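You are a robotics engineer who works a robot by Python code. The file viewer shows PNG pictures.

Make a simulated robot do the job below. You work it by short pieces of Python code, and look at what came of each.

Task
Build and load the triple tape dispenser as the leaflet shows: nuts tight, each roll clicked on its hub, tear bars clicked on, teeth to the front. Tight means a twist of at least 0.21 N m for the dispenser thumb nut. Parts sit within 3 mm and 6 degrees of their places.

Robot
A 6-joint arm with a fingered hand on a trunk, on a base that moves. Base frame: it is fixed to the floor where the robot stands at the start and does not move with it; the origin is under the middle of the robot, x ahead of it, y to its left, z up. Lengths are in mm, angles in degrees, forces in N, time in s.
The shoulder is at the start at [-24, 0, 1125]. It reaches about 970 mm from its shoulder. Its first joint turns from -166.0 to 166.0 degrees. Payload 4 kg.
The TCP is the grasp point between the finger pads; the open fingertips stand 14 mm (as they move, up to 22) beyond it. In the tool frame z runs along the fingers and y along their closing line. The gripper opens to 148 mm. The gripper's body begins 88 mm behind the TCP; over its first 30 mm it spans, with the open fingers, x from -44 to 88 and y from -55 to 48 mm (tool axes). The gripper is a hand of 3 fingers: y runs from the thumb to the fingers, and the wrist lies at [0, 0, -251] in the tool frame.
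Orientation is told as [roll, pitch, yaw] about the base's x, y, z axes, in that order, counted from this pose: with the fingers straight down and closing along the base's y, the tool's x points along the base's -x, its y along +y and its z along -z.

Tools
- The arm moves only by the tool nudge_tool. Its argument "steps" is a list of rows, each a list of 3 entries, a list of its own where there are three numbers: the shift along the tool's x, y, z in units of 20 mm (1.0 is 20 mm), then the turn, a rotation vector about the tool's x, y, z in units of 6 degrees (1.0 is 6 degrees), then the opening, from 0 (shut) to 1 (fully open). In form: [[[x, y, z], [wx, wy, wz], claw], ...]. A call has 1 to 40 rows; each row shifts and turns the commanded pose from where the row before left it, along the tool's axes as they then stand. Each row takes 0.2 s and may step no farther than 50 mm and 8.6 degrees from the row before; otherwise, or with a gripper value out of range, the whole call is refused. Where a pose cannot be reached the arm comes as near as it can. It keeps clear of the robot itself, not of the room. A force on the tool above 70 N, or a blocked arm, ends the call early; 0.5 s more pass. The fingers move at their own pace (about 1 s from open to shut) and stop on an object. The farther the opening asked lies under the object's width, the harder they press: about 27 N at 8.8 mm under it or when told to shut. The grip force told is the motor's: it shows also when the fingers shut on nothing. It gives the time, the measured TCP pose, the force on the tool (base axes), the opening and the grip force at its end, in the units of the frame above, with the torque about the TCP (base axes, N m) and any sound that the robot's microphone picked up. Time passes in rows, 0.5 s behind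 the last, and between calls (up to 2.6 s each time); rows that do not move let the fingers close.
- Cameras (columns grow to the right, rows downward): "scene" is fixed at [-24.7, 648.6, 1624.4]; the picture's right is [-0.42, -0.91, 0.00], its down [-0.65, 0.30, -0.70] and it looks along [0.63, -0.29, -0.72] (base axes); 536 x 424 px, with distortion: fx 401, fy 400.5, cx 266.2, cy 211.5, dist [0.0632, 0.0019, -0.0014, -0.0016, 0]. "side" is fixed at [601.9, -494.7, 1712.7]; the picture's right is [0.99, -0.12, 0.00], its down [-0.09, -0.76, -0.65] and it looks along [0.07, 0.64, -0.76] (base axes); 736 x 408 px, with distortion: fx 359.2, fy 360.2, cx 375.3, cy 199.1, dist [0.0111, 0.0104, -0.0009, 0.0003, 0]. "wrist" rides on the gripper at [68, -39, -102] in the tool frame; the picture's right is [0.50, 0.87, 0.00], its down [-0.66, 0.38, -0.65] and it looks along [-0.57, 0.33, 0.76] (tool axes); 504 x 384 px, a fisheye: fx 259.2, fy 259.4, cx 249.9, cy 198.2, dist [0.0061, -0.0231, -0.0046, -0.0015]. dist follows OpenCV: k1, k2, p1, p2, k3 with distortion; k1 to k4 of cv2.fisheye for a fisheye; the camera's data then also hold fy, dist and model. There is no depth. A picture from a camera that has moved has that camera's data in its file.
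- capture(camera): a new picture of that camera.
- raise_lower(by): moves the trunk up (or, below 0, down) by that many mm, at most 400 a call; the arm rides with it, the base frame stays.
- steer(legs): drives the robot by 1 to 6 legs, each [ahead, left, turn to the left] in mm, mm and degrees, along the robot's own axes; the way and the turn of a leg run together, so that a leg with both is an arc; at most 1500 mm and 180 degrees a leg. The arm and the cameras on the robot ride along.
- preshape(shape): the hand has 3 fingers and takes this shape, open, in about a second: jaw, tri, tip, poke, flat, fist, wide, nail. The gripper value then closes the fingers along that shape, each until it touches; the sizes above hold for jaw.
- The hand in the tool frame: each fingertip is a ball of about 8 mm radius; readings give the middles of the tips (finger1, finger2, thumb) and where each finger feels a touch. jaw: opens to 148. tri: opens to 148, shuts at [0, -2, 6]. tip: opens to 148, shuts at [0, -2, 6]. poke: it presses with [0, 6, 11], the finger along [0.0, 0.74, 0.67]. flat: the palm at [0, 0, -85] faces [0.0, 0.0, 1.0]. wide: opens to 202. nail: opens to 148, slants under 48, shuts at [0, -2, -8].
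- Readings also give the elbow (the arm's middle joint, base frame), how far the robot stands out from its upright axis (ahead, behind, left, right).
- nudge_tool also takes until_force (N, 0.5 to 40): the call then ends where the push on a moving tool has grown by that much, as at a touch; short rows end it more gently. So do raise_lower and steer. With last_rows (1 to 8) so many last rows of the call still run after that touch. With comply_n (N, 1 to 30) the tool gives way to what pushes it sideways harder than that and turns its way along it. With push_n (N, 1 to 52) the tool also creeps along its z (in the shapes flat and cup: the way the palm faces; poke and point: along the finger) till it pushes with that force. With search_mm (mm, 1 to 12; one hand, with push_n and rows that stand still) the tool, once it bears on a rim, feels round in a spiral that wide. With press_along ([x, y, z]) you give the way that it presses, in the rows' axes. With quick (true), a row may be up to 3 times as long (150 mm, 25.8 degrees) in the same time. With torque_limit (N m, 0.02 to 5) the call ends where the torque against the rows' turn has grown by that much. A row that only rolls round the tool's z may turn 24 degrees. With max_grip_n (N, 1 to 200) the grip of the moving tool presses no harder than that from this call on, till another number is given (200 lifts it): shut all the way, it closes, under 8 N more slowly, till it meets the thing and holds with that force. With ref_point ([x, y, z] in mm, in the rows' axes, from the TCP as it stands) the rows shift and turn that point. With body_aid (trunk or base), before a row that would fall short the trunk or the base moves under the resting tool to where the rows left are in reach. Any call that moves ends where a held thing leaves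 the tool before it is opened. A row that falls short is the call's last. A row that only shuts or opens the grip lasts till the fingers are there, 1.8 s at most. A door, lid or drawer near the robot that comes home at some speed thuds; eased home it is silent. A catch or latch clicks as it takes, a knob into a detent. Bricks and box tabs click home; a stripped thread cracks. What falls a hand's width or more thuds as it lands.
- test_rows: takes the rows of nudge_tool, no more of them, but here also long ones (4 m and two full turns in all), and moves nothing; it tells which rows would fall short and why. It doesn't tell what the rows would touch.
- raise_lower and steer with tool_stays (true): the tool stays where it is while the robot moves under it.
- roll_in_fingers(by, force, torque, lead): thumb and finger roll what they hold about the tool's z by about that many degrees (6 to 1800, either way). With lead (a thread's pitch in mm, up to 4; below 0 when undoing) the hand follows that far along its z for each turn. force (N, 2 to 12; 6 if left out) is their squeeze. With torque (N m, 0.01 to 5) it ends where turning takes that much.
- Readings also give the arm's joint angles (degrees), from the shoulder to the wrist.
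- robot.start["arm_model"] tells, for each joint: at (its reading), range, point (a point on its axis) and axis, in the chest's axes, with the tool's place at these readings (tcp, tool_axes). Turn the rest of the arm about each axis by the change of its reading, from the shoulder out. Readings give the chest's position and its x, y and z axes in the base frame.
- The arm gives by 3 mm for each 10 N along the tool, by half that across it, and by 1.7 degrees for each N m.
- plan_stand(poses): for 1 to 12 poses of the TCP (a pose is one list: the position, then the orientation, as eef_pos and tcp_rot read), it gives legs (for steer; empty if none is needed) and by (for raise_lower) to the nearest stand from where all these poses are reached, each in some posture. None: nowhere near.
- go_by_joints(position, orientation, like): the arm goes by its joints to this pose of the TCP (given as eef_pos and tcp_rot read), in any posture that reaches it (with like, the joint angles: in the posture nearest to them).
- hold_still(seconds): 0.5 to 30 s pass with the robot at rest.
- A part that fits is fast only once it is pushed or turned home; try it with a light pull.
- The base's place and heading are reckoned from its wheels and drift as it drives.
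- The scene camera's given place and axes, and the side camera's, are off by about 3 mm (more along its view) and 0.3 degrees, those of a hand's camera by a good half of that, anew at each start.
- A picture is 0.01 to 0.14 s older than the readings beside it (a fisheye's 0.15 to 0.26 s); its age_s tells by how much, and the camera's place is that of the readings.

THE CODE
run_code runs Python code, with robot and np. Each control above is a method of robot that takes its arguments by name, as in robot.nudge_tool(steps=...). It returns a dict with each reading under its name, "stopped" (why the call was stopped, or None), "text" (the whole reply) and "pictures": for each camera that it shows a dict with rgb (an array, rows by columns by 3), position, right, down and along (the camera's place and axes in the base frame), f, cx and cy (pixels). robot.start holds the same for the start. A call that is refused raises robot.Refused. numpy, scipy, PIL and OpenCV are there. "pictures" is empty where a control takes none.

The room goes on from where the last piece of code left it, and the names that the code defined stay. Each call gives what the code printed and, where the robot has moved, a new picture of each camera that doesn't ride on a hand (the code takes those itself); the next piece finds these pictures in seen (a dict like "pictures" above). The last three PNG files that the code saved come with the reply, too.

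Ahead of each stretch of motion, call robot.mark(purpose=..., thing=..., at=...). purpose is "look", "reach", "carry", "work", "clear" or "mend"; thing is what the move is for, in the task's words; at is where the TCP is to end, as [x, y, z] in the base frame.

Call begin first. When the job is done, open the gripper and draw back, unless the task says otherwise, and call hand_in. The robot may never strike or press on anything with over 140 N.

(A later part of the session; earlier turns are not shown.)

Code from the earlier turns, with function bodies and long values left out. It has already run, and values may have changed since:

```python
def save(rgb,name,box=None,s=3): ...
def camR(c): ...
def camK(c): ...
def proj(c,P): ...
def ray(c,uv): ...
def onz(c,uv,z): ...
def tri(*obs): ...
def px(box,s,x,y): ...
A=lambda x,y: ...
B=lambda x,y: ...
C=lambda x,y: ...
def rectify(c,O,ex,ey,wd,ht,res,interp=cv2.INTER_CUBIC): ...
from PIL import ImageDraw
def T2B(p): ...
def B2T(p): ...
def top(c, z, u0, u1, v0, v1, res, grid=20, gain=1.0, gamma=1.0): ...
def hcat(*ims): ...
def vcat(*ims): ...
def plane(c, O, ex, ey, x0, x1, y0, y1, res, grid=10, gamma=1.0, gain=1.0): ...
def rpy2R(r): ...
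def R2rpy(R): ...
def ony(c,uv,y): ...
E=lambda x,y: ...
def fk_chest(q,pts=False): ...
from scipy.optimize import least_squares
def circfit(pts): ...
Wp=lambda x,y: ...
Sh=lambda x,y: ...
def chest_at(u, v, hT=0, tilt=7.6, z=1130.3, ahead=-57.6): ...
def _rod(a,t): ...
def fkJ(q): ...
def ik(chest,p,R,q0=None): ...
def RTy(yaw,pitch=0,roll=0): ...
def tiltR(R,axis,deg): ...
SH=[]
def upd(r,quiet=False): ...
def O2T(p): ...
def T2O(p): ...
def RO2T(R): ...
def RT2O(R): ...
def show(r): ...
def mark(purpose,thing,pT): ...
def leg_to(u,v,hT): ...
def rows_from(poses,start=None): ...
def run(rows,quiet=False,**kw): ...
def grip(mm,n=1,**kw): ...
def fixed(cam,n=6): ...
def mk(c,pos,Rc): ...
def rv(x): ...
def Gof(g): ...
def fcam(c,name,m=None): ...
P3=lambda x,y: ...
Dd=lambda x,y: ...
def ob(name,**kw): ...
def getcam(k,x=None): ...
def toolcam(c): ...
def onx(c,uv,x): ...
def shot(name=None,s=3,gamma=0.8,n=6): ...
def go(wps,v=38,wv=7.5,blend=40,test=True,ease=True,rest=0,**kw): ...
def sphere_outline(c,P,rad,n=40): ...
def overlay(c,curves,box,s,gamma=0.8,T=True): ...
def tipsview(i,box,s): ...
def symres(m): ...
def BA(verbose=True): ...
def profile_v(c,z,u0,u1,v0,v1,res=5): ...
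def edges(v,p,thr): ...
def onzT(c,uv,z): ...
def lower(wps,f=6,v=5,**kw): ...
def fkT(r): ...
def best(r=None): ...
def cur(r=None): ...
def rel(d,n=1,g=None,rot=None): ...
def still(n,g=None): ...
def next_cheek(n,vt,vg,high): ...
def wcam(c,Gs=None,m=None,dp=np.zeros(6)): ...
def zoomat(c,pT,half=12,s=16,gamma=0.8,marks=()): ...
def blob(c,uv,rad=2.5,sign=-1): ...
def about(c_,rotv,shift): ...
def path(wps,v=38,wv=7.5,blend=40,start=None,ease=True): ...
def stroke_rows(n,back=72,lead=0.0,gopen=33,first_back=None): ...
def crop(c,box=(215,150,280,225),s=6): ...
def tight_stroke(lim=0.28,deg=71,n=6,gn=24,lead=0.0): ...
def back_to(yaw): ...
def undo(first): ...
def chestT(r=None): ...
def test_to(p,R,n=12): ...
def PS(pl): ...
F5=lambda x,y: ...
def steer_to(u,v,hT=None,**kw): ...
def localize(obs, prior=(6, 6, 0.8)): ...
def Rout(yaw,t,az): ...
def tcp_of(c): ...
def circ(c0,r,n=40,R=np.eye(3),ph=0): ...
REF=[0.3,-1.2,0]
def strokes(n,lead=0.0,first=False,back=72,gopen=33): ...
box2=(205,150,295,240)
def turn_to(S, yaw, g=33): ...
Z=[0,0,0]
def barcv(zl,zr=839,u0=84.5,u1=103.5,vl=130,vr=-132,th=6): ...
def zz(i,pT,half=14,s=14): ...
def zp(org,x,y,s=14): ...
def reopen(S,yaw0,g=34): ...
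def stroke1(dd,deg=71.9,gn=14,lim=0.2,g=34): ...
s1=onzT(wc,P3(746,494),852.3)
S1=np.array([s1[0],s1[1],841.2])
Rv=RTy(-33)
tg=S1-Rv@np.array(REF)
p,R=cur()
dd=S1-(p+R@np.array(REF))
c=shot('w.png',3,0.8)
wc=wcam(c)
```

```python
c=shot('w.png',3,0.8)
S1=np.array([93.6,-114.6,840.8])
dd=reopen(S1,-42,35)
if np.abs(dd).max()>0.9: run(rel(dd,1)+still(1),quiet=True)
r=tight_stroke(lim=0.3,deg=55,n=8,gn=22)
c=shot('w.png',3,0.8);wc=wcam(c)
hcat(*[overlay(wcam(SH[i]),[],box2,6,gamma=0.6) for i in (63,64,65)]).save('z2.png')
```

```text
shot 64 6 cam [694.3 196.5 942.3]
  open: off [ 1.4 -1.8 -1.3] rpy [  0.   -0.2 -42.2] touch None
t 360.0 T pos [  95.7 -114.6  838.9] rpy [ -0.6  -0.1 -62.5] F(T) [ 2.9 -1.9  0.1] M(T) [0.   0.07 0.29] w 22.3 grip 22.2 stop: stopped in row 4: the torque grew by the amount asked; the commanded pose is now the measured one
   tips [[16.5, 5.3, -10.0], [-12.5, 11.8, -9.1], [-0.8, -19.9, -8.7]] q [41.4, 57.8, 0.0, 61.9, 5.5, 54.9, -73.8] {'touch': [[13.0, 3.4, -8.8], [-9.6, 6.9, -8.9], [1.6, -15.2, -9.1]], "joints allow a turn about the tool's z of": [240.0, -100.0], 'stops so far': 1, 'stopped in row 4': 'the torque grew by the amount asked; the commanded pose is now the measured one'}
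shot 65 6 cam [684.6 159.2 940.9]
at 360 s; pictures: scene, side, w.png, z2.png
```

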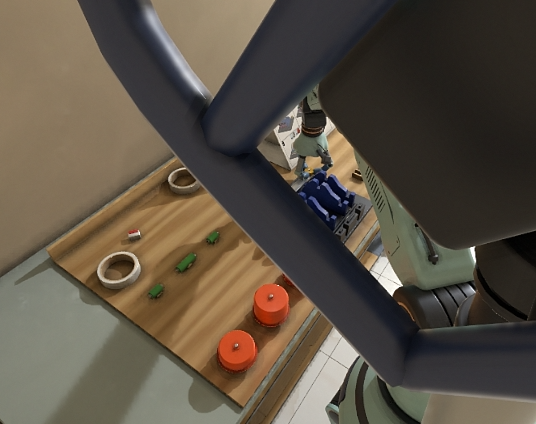

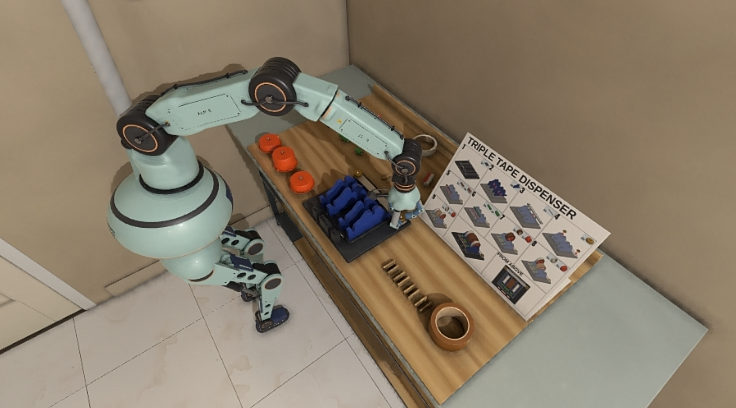

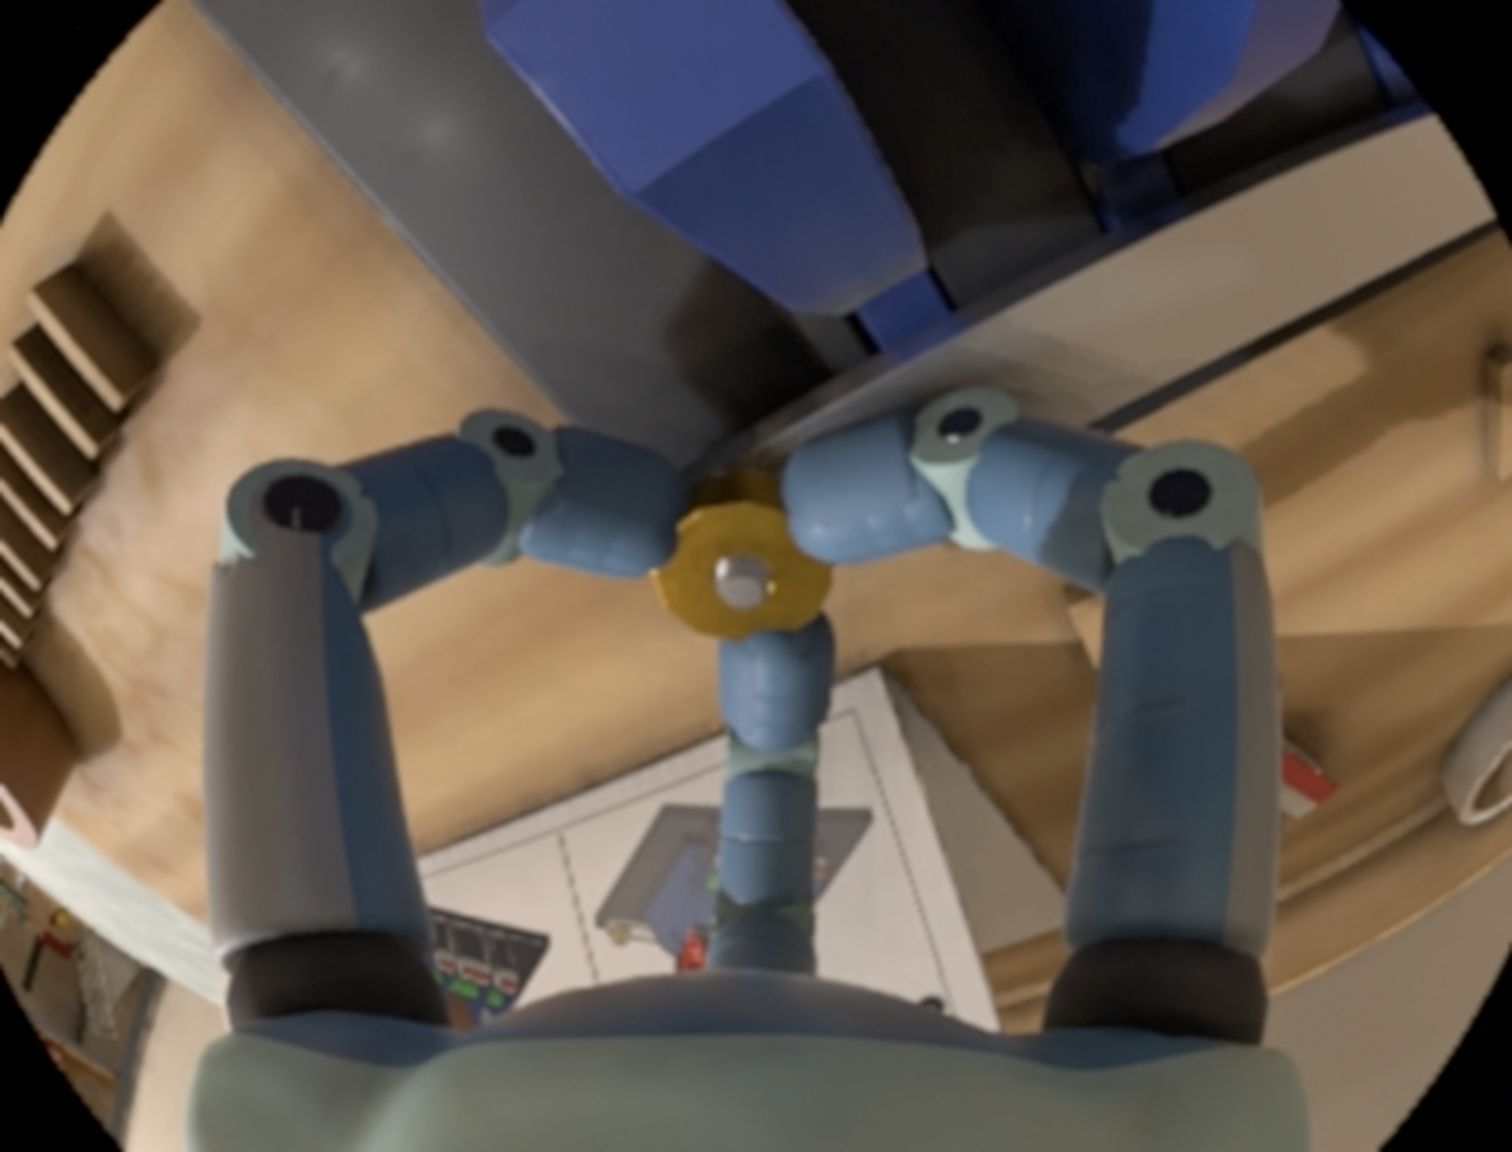

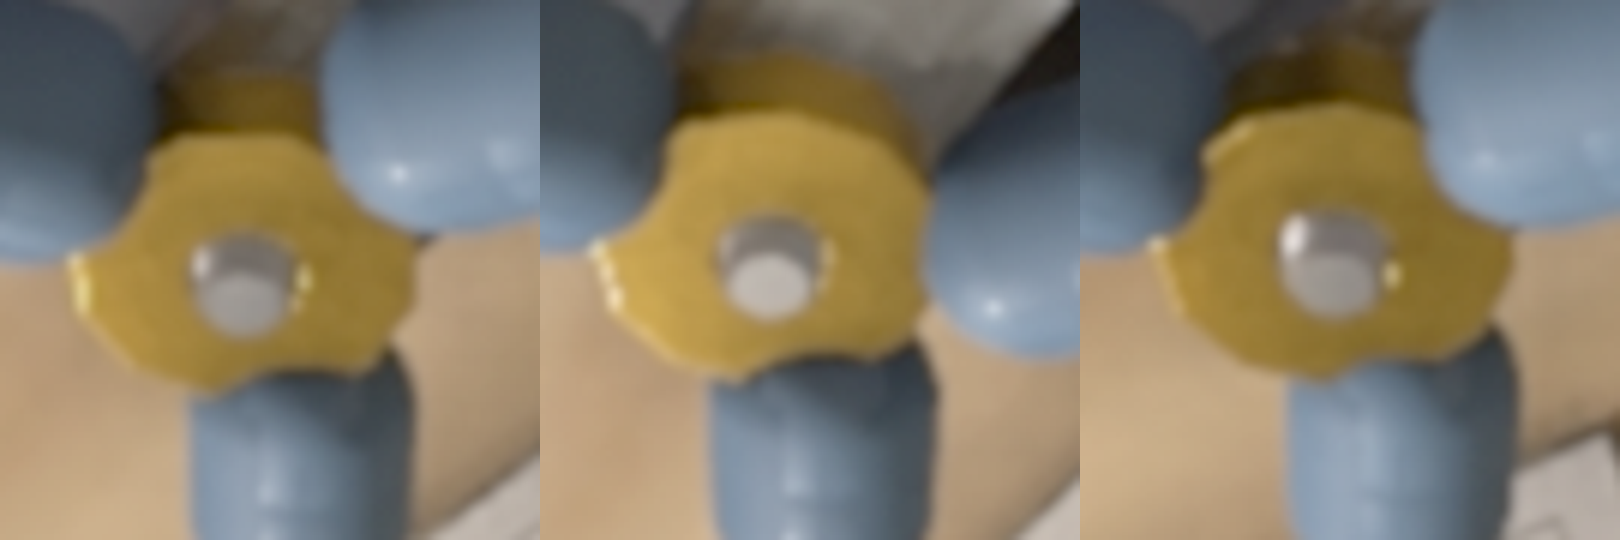

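```python
def views(pT,half=22,s=8,idx=None,maxd=420,gamma=0.7):
    out=[]
    for i in (idx or range(len(SH))):
        w_=wcam(SH[i]);P=T2B(pT);d=P-w_['position'];dist=np.linalg.norm(d)
        if d@w_['along']/dist<0.45 or dist>maxd: continue
        uv=proj(w_,P)
        if not(12<uv[0]<492 and 12<uv[1]<372): continue
        h=int(half*259/dist)+1;x,y=int(round(uv[0])),int(round(uv[1]));im=overlay(w_,[],(x-h,y-h,x+h,y+h),150/h,gamma)
        cT=B2T(w_['position'])-np.array(pT)
        ImageDraw.Draw(im).text((2,2),f"{i} d{dist:.0f} az{np.degrees(np.arctan2(cT[1],cT[0])):.0f} el{np.degrees(np.arcsin(cT[2]/dist)):.0f} o({x-h},{y-h}) h{h}",fill=(255,255,0));out.append((dist,im))
    return out
def sheet(L,name,n=5,k=20):
    L=[im for d,im in sorted(L,key=lambda t:t[0])[:k]]
    vcat(*[hcat(*L[j:j+n]) for j in range(0,len(L),n)]).save(name)
sheet(views([280,-35,820],half=45),'z2.png');sheet(views([342,345,820],half=35,maxd=520),'z3.png',k=10)
```

```text
at 360 s; pictures: z2.png, z3.png
```

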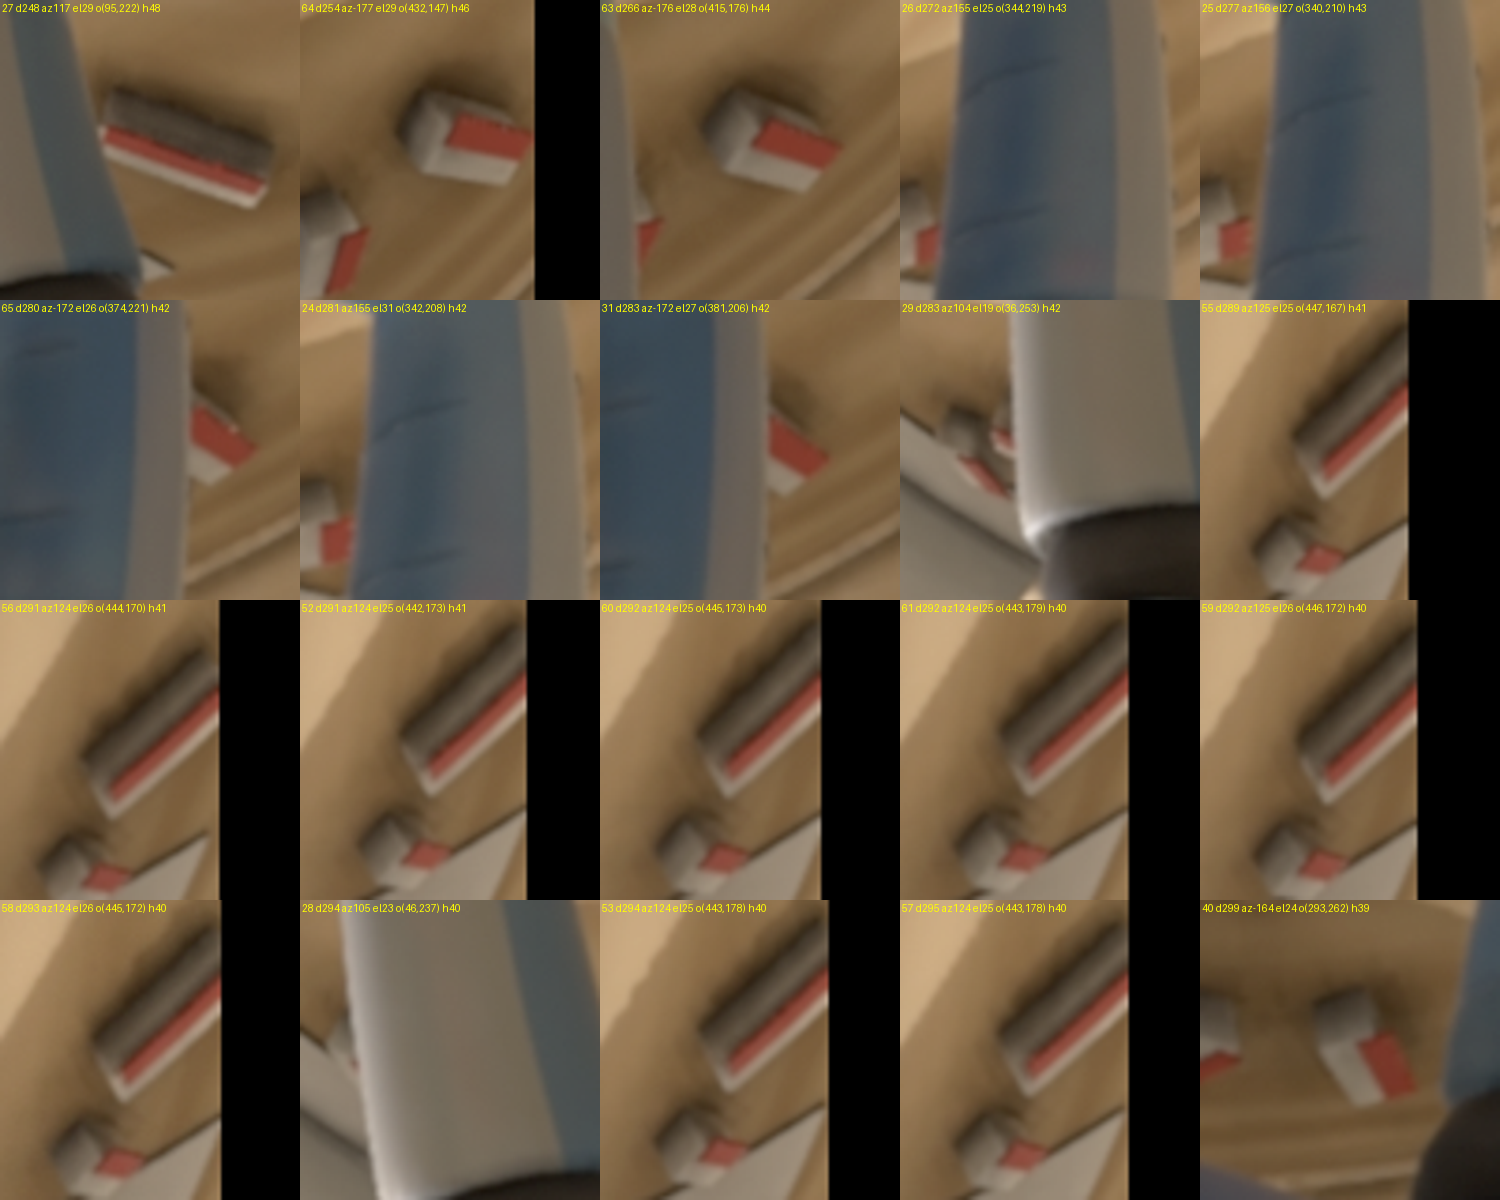

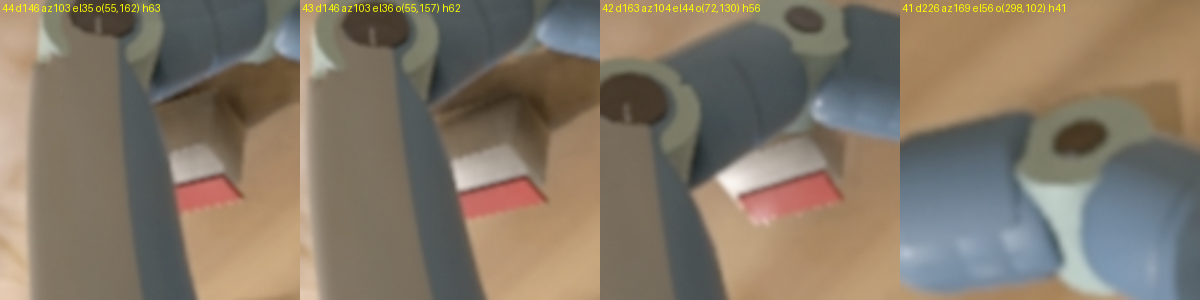

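```python
sheet(views([-100,0,850],half=85,maxd=450),'z2.png');sheet(views([-100,-54,850],half=35,maxd=300),'z3.png',k=10)
```

```text
at 360 s; pictures: z2.png, z3.png
```

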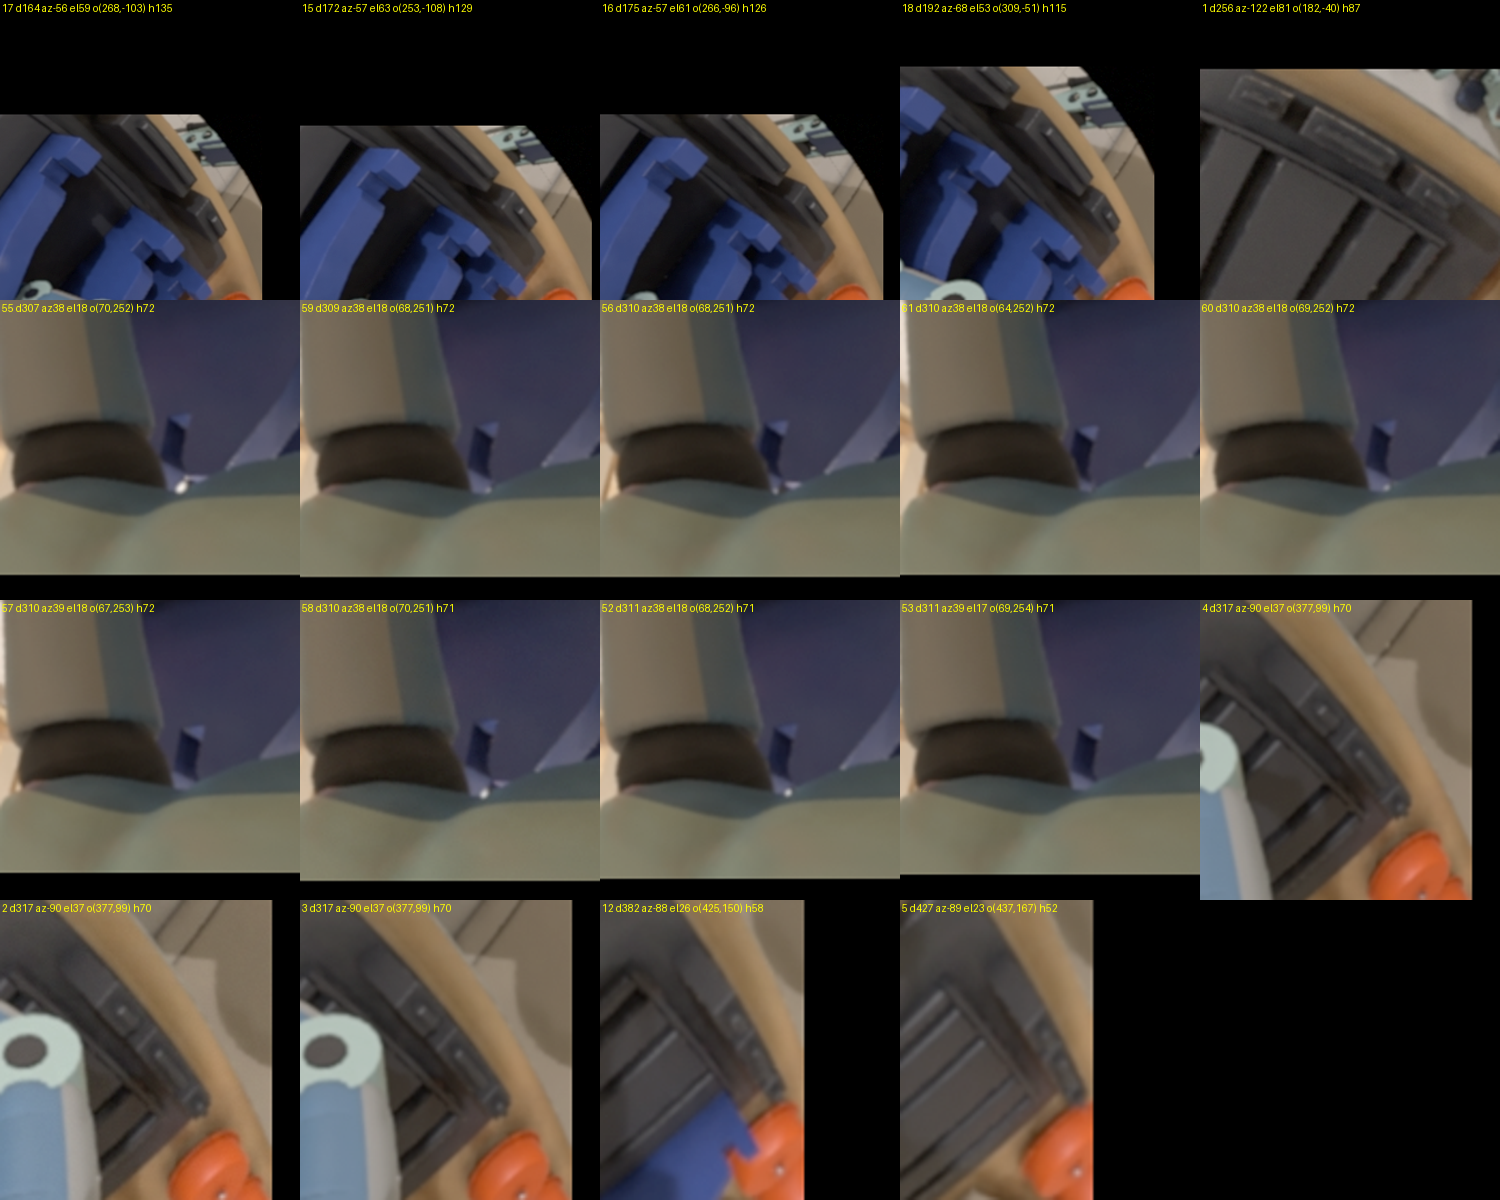

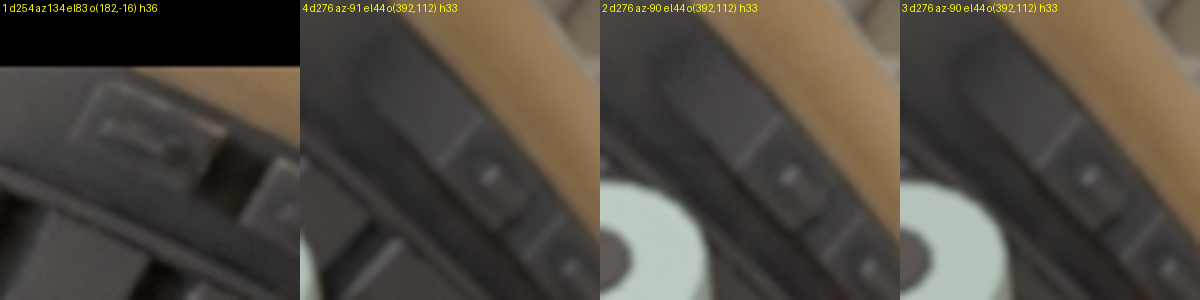

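```python
b42=(85,145,175,235)
ims=[]
for i,bx in ((42,(100,160,180,240)),(43,(95,180,175,260)),(44,(95,185,175,265))):
    im=overlay(wcam(SH[i]),[],bx,7,0.7);ImageDraw.Draw(im).text((2,2),f"{i} {bx}",fill=(255,255,0));ims.append(im)
hcat(*ims).save('z2.png')
sc=fixed('scene');print(type(sc))
sd=fixed('side')
hcat(top(sc,829,300,390,300,390,8,10,gamma=0.8),top(sd,829,300,390,300,390,8,10,gamma=0.8)).save('z3.png')
```

```text
<class 'dict'>
at 360 s; pictures: z2.png, z3.png
```

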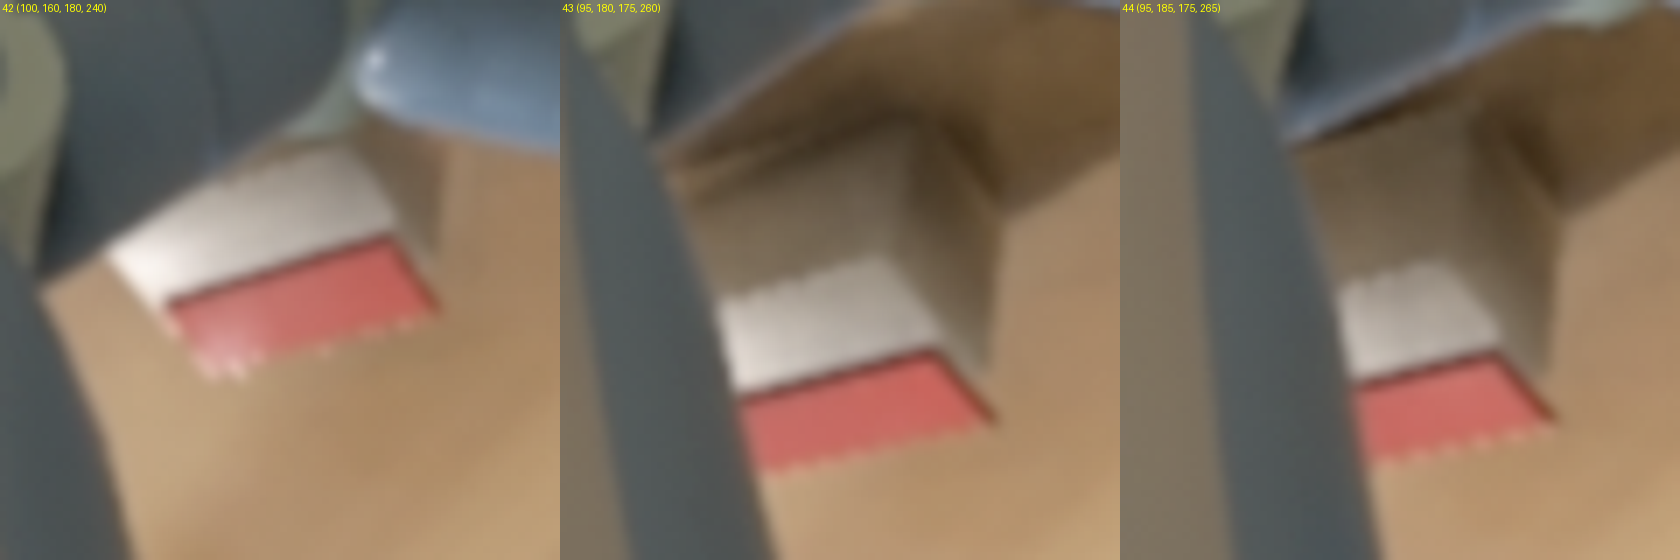

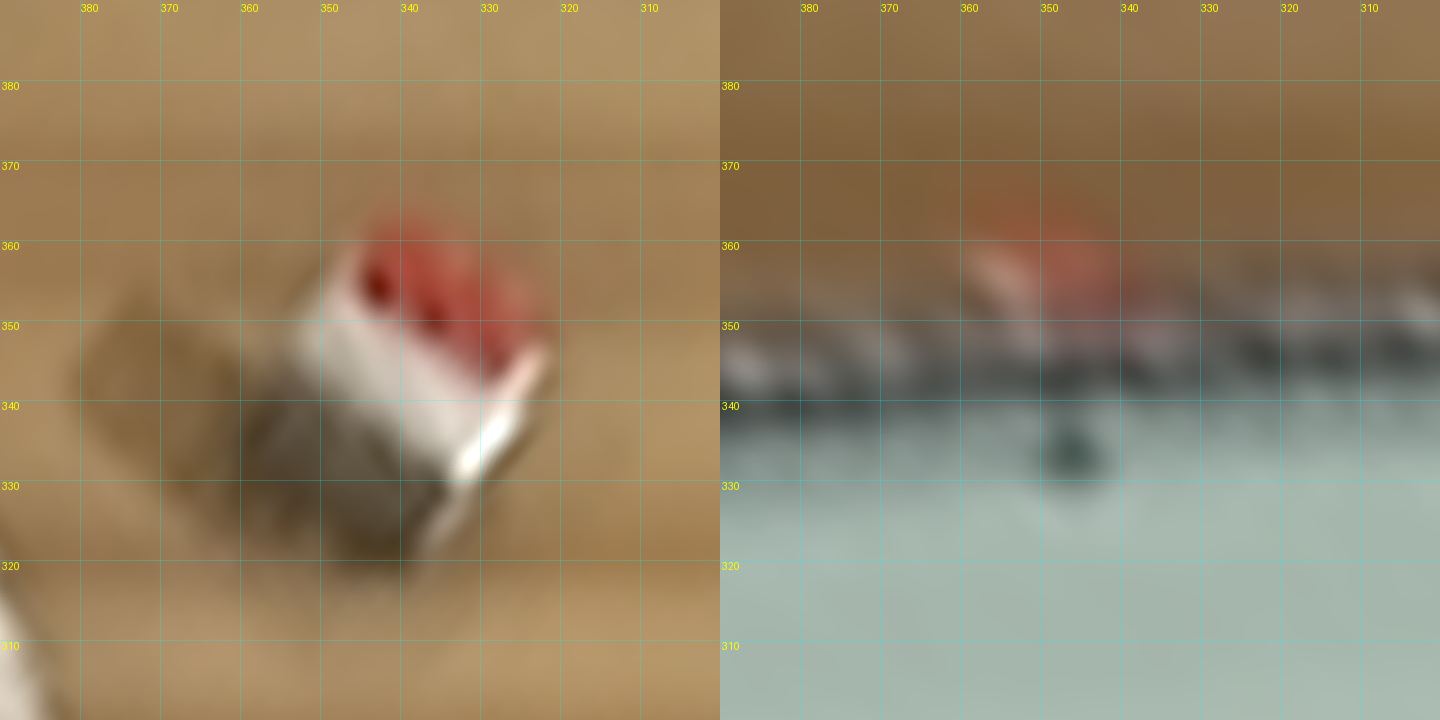

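```python
ZT=808.4
def bar_pts(u,v,psi,L,D,H,z0=ZT,b0=0.5,b1=11,bl=None,bz=1.2):
    # local: f = toward teeth, s = left of f
    f=np.array([np.cos(np.radians(psi)),np.sin(np.radians(psi)),0]);s=np.array([-f[1],f[0],0]);c0=np.array([u,v,z0]);e=np.array([0,0,1.]);bl=bl or L-2
    P={}
    for a,na in ((-1,'B'),(1,'F')):
        for b,nb in ((-1,'R'),(1,'L')):
            P[na+nb+'0']=c0+f*a*D/2+s*b*L/2;P[na+nb+'1']=P[na+nb+'0']+e*H
            P['b'+na+nb]=c0+f*(b1 if a>0 else b0)+s*b*bl/2+e*(H+bz)
    return P
def bar_cv(P):
    return [[P[k] for k in ('BR1','BL1','FL1','FR1','BR1')],[P[k] for k in ('BR0','BL0','FL0','FR0','BR0')],[P[k] for k in ('bBR','bBL','bFL','bFR','bBR')]]+[[P[k+'0'],P[k+'1']] for k in ('BR','BL','FL','FR')]
bx42,bx43=(100,160,180,240),(95,180,175,260)
obs=[(42,'BL1',px(bx42,7,348,142)),(42,'BR1',px(bx42,7,105,250)),(42,'bBL',px(bx42,7,392,237)),(42,'bFL',px(bx42,7,441,312)),(42,'bFR',px(bx42,7,208,378)),(42,'bBR',px(bx42,7,168,307)),(42,'FL1',px(bx42,7,437,275)),
(43,'BL1',px(bx43,7,325,255)),(43,'BL0',px(bx43,7,352,112)),(43,'FL0',px(bx43,7,443,225)),(43,'FL1',px(bx43,7,427,378)),(43,'bBL',px(bx43,7,375,352)),(43,'bFL',px(bx43,7,437,424))]
Wc={i:wcam(SH[i]) for i in (42,43)}
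def f(x):
    P=bar_pts(*x[:6],b0=x[6],b1=x[7],bl=x[8],bz=x[9]);return np.r_[np.concatenate([proj(Wc[i],T2B(P[k]))-uv for i,k,uv in obs]),(x[9]-1.2)]
s=least_squares(f,[343,337,-35,26,17,20,0.5,11,24,1.2]);print(s.x.round(1),s.fun.round(1))
X3=s.x
P=bar_pts(*X3[:6],b0=X3[6],b1=X3[7],bl=X3[8],bz=X3[9])
hcat(overlay(Wc[42],bar_cv(P),bx42,7),overlay(Wc[43],bar_cv(P),bx43,7),overlay(sc,bar_cv(P),(120,220,148,248),20)).save('z2.png')
```

```text
[349.9 343.7 -33.6  26.6  15.7  15.1   1.1  10.9  24.7   1.6] [ 1.   1.8 -0.5 -1.5  0.2  0.7  0.5  0.   1.3  0.1 -1.   1.   0.4 -0.1 -0.2  0.5 -0.4 -0.7 -0.2  0.3 -0.1 -0.3 -0.5 -0.5 -0.5 -1.2  0.4]
at 360 s; pictures: z2.png
```

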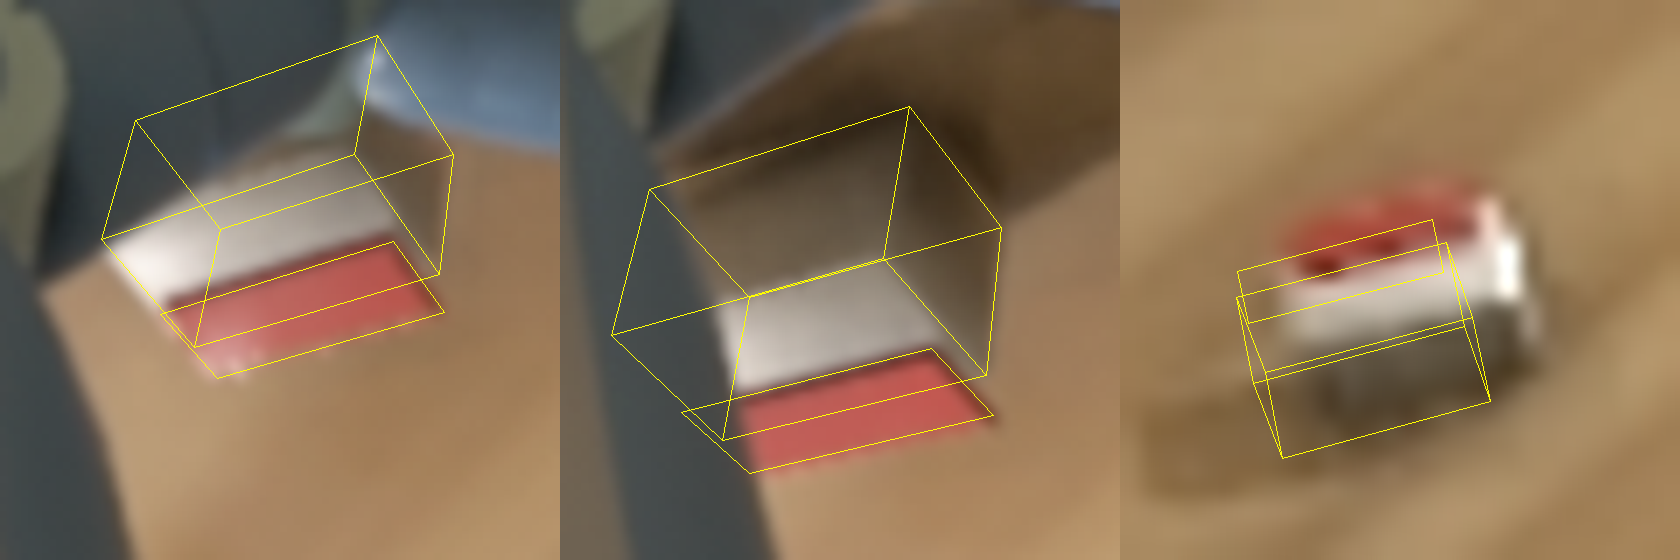

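```python
bc=np.array([349.9,343.7,809.9]);yaw=X3[2]+180+90-360
for t in (0,2,3,4,5):
    Rg=Rout(yaw,t,0);tg=bc-Rg@np.array([0,-4.5,0]);tg[2]=bc[2]
    print(t,end=' ');test_to(tg,Rg)
```

```text
0 would fall short: row 12 (row 12: the arm is stretched; short by 30.0 mm and 3.0 degrees; no clear posture reaches the last pose from here; it does with the base 100.0 mm ahead and 0.0 to the left; it does with the tool turned by [19.0, -23.0, 0.0] degrees about the base axes; with body_aid the robot looks for a place from which the rows are in reach)
2 would fall short: row 12 (row 12: the arm is stretched; short by 12.0 mm and 1.0 degrees; no clear posture reaches the last pose from here; it does with the base 100.0 mm ahead and 0.0 to the left; it does with the tool turned by [10.0, -11.0, 0.0] degrees about the base axes; with body_aid the robot looks for a place from which the rows are in reach)
3 would fall short: row 12 (row 12: the arm is stretched; short by 3.0 mm and 0.0 degrees; no clear posture reaches the last pose from here; it does with the base 100.0 mm ahead and 0.0 to the left; it does with the tool turned by [10.0, -11.0, 0.0] degrees about the base axes; with body_aid the robot looks for a place from which the rows are in reach)
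4 every row is in reach
5 every row is in reach
at 360 s; pictures: scene, side
```

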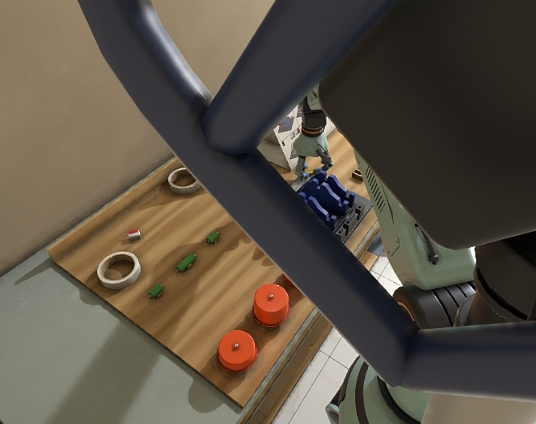

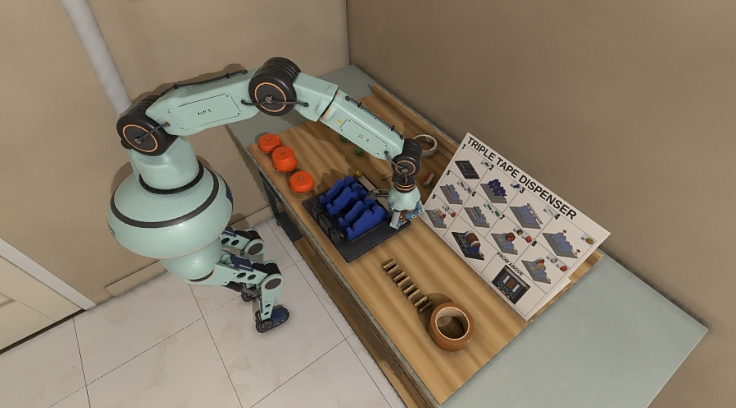

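```python
Rg=Rout(yaw,4.5,0);tg=bc-Rg@np.array([0,-4.5,0]);tg[2]=810.2
mark('clear','thumb nut 1',[95,-114,895])
run(still(1,g=36),quiet=True)
mark('reach','short tear bar',tg)
r=go([([94.5,-114.5,872],RTy(-62),None),([110,-90,905],RTy(-66),None),([tg[0]-15,tg[1]-15,875],Rg,None),(tg+[0,0,32],Rg,None)],v=36,blend=25,rest=3)
c=shot('w.png',3,0.8);wc=wcam(c)
```

```text
t 365.5 T pos [355.7 340.5 838.4] rpy [   3.5    2.3 -123.4] F(T) [-0.8 -0.7 -0.1] M(T) [ 0.01 -0.    0.  ] w 36.0 grip 0.0 stop: None
   tips [[23.1, 12.7, -8.3], [-23.0, 13.4, -6.8], [-0.1, -26.1, -8.2]] q [-2.3, 71.4, 0.0, 29.2, -0.3, 67.6, 33.8] {'mean force': [0.08, 0.28, 0.27], "joints allow a turn about the tool's z of": [130.0, -200.0], 'stops so far': 1}
shot 66 6 cam [718.8 746.9 939.4]
at 366 s; pictures: scene, side, w.png
```

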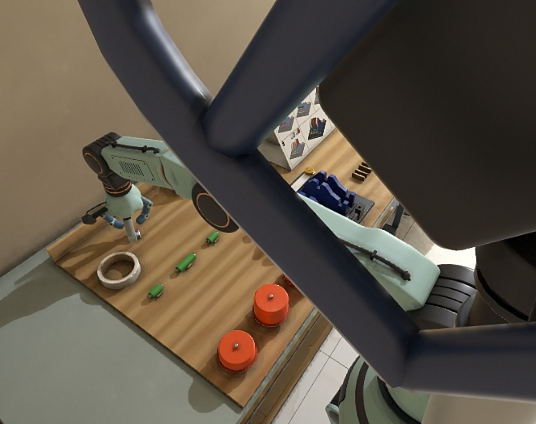

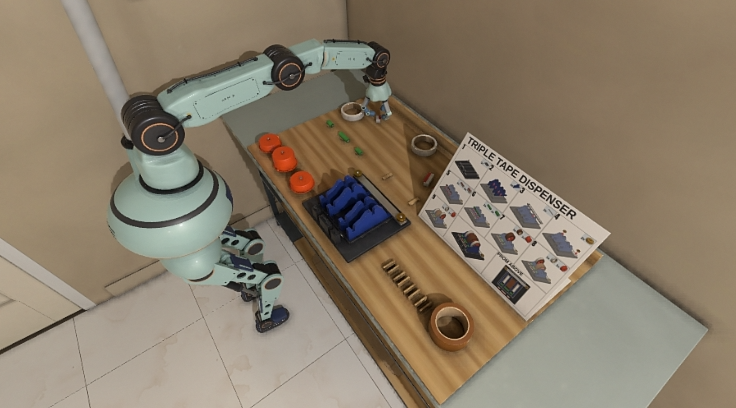

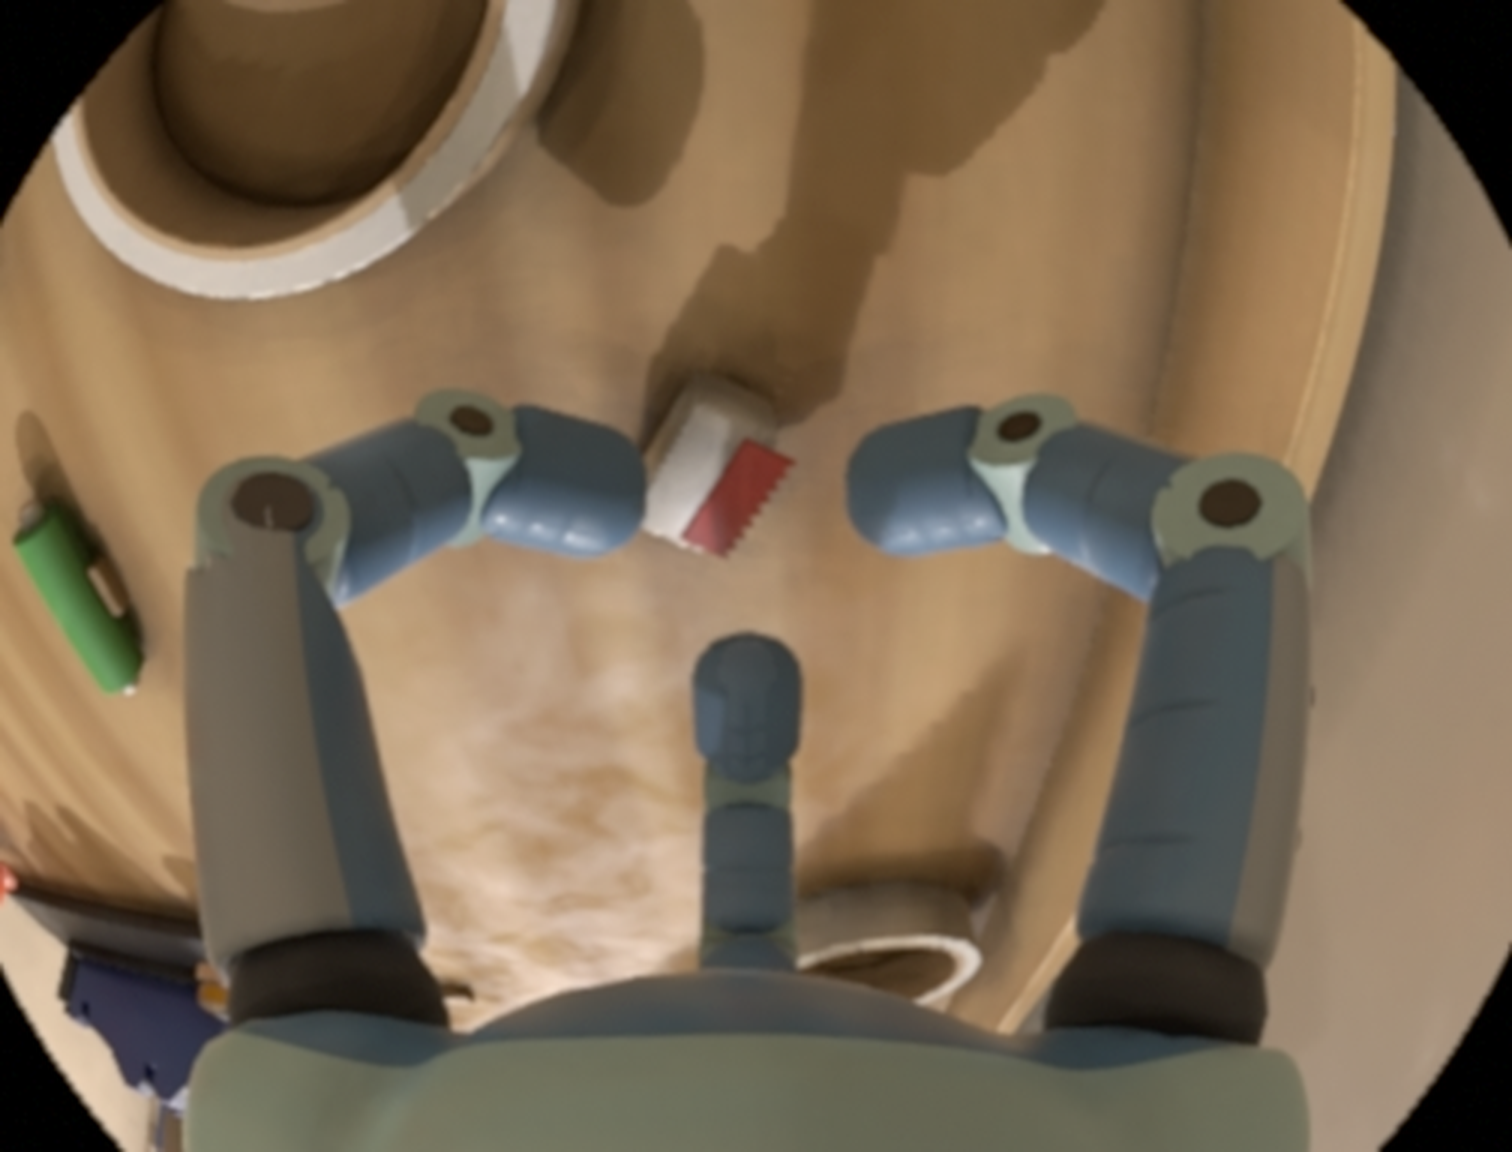

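```python
bx=(200,110,290,200)
hcat(overlay(wc,[],bx,9,0.7),overlay(wc,bar_cv(P),bx,9,0.7)).save('z2.png');print(tcp_of(c)[0])
```

```text
[355.9  340.78 838.17]
at 366 s; pictures: z2.png
```

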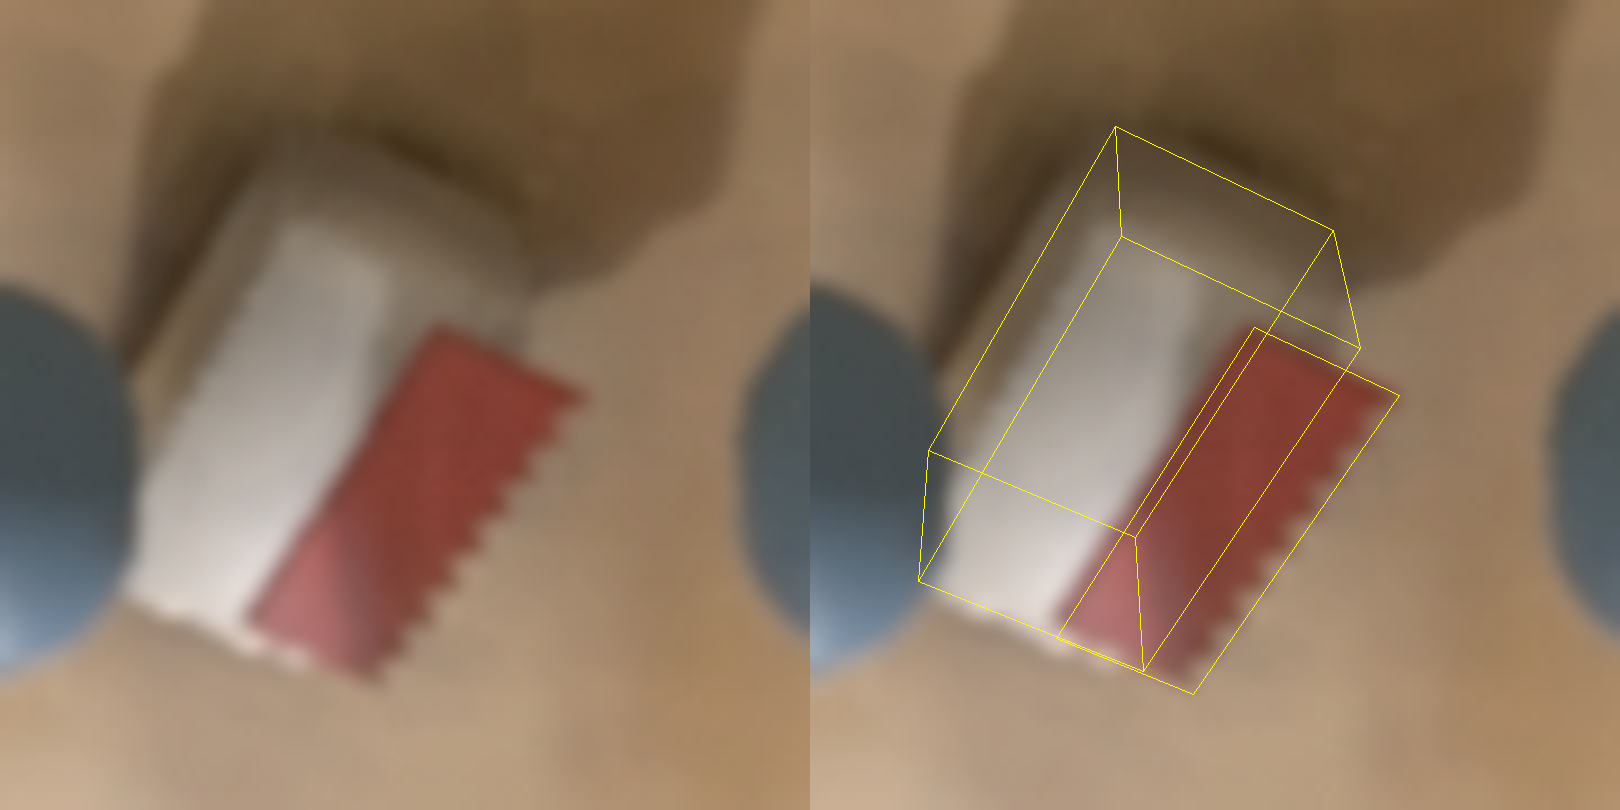

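```python
r=go([(tg+[0,0,7],Rg,None)],v=14,rest=1)
r=lower([(tg+[0,0,0.2],Rg,None)],f=2.5,v=4)
r=run(still(3,g=0),max_grip_n=7)
c=shot('w.png',3,0.8);wc=wcam(c)
```

```text
t 366.4 T pos [353.6 341.3 817.7] rpy [   4.2    2.6 -123.8] F(T) [ 0.1 -0.9 -0.2] M(T) [ 0.04  0.   -0.04] w 36.0 grip 0.0 stop: None
   tips [[23.1, 12.7, -8.3], [-23.0, 13.4, -6.8], [-0.1, -26.1, -8.2]] q [-2.4, 71.6, 0.0, 32.2, -0.5, 63.8, 34.6] {"joints allow a turn about the tool's z of": [130.0, -200.0], 'stops so far': 1}
t 367.3 T pos [352.8 342.7 811.7] rpy [   3.4    2.3 -123.4] F(T) [-0.7  0.3  0.2] M(T) [-0.01 -0.02 -0.02] w 36.0 grip 0.1 stop: None
   tips [[23.1, 12.7, -8.3], [-23.0, 13.4, -6.8], [-0.1, -26.1, -8.2]] q [-2.4, 73.4, 0.0, 29.5, -0.3, 65.4, 33.9] {"joints allow a turn about the tool's z of": [130.0, -200.0], 'stops so far': 1}
t 369.0 T pos [352.7 341.8 811.3] rpy [   3.4    2.3 -123.6] F(T) [-0.5  0.7 -1. ] M(T) [-0.01 -0.    0.05] w 20.2 grip 7.4 stop: None
   tips [[12.6, 7.5, -8.6], [-12.9, 8.3, -10.4], [0.0, -19.3, -8.8]] q [-2.3, 73.4, 0.0, 29.6, -0.3, 65.3, 33.9] {'mean force': [-0.02, 0.01, -0.15], 'touch': [[10.0, 3.1, -9.0], [-10.9, 1.9, -6.9], [-0.5, -13.9, -9.0]], "joints allow a turn about the tool's z of": [130.0, -200.0], 'stops so far': 1}
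shot 67 6 cam [716.4 745.8 913.9]
at 369 s; pictures: scene, side, w.png
```

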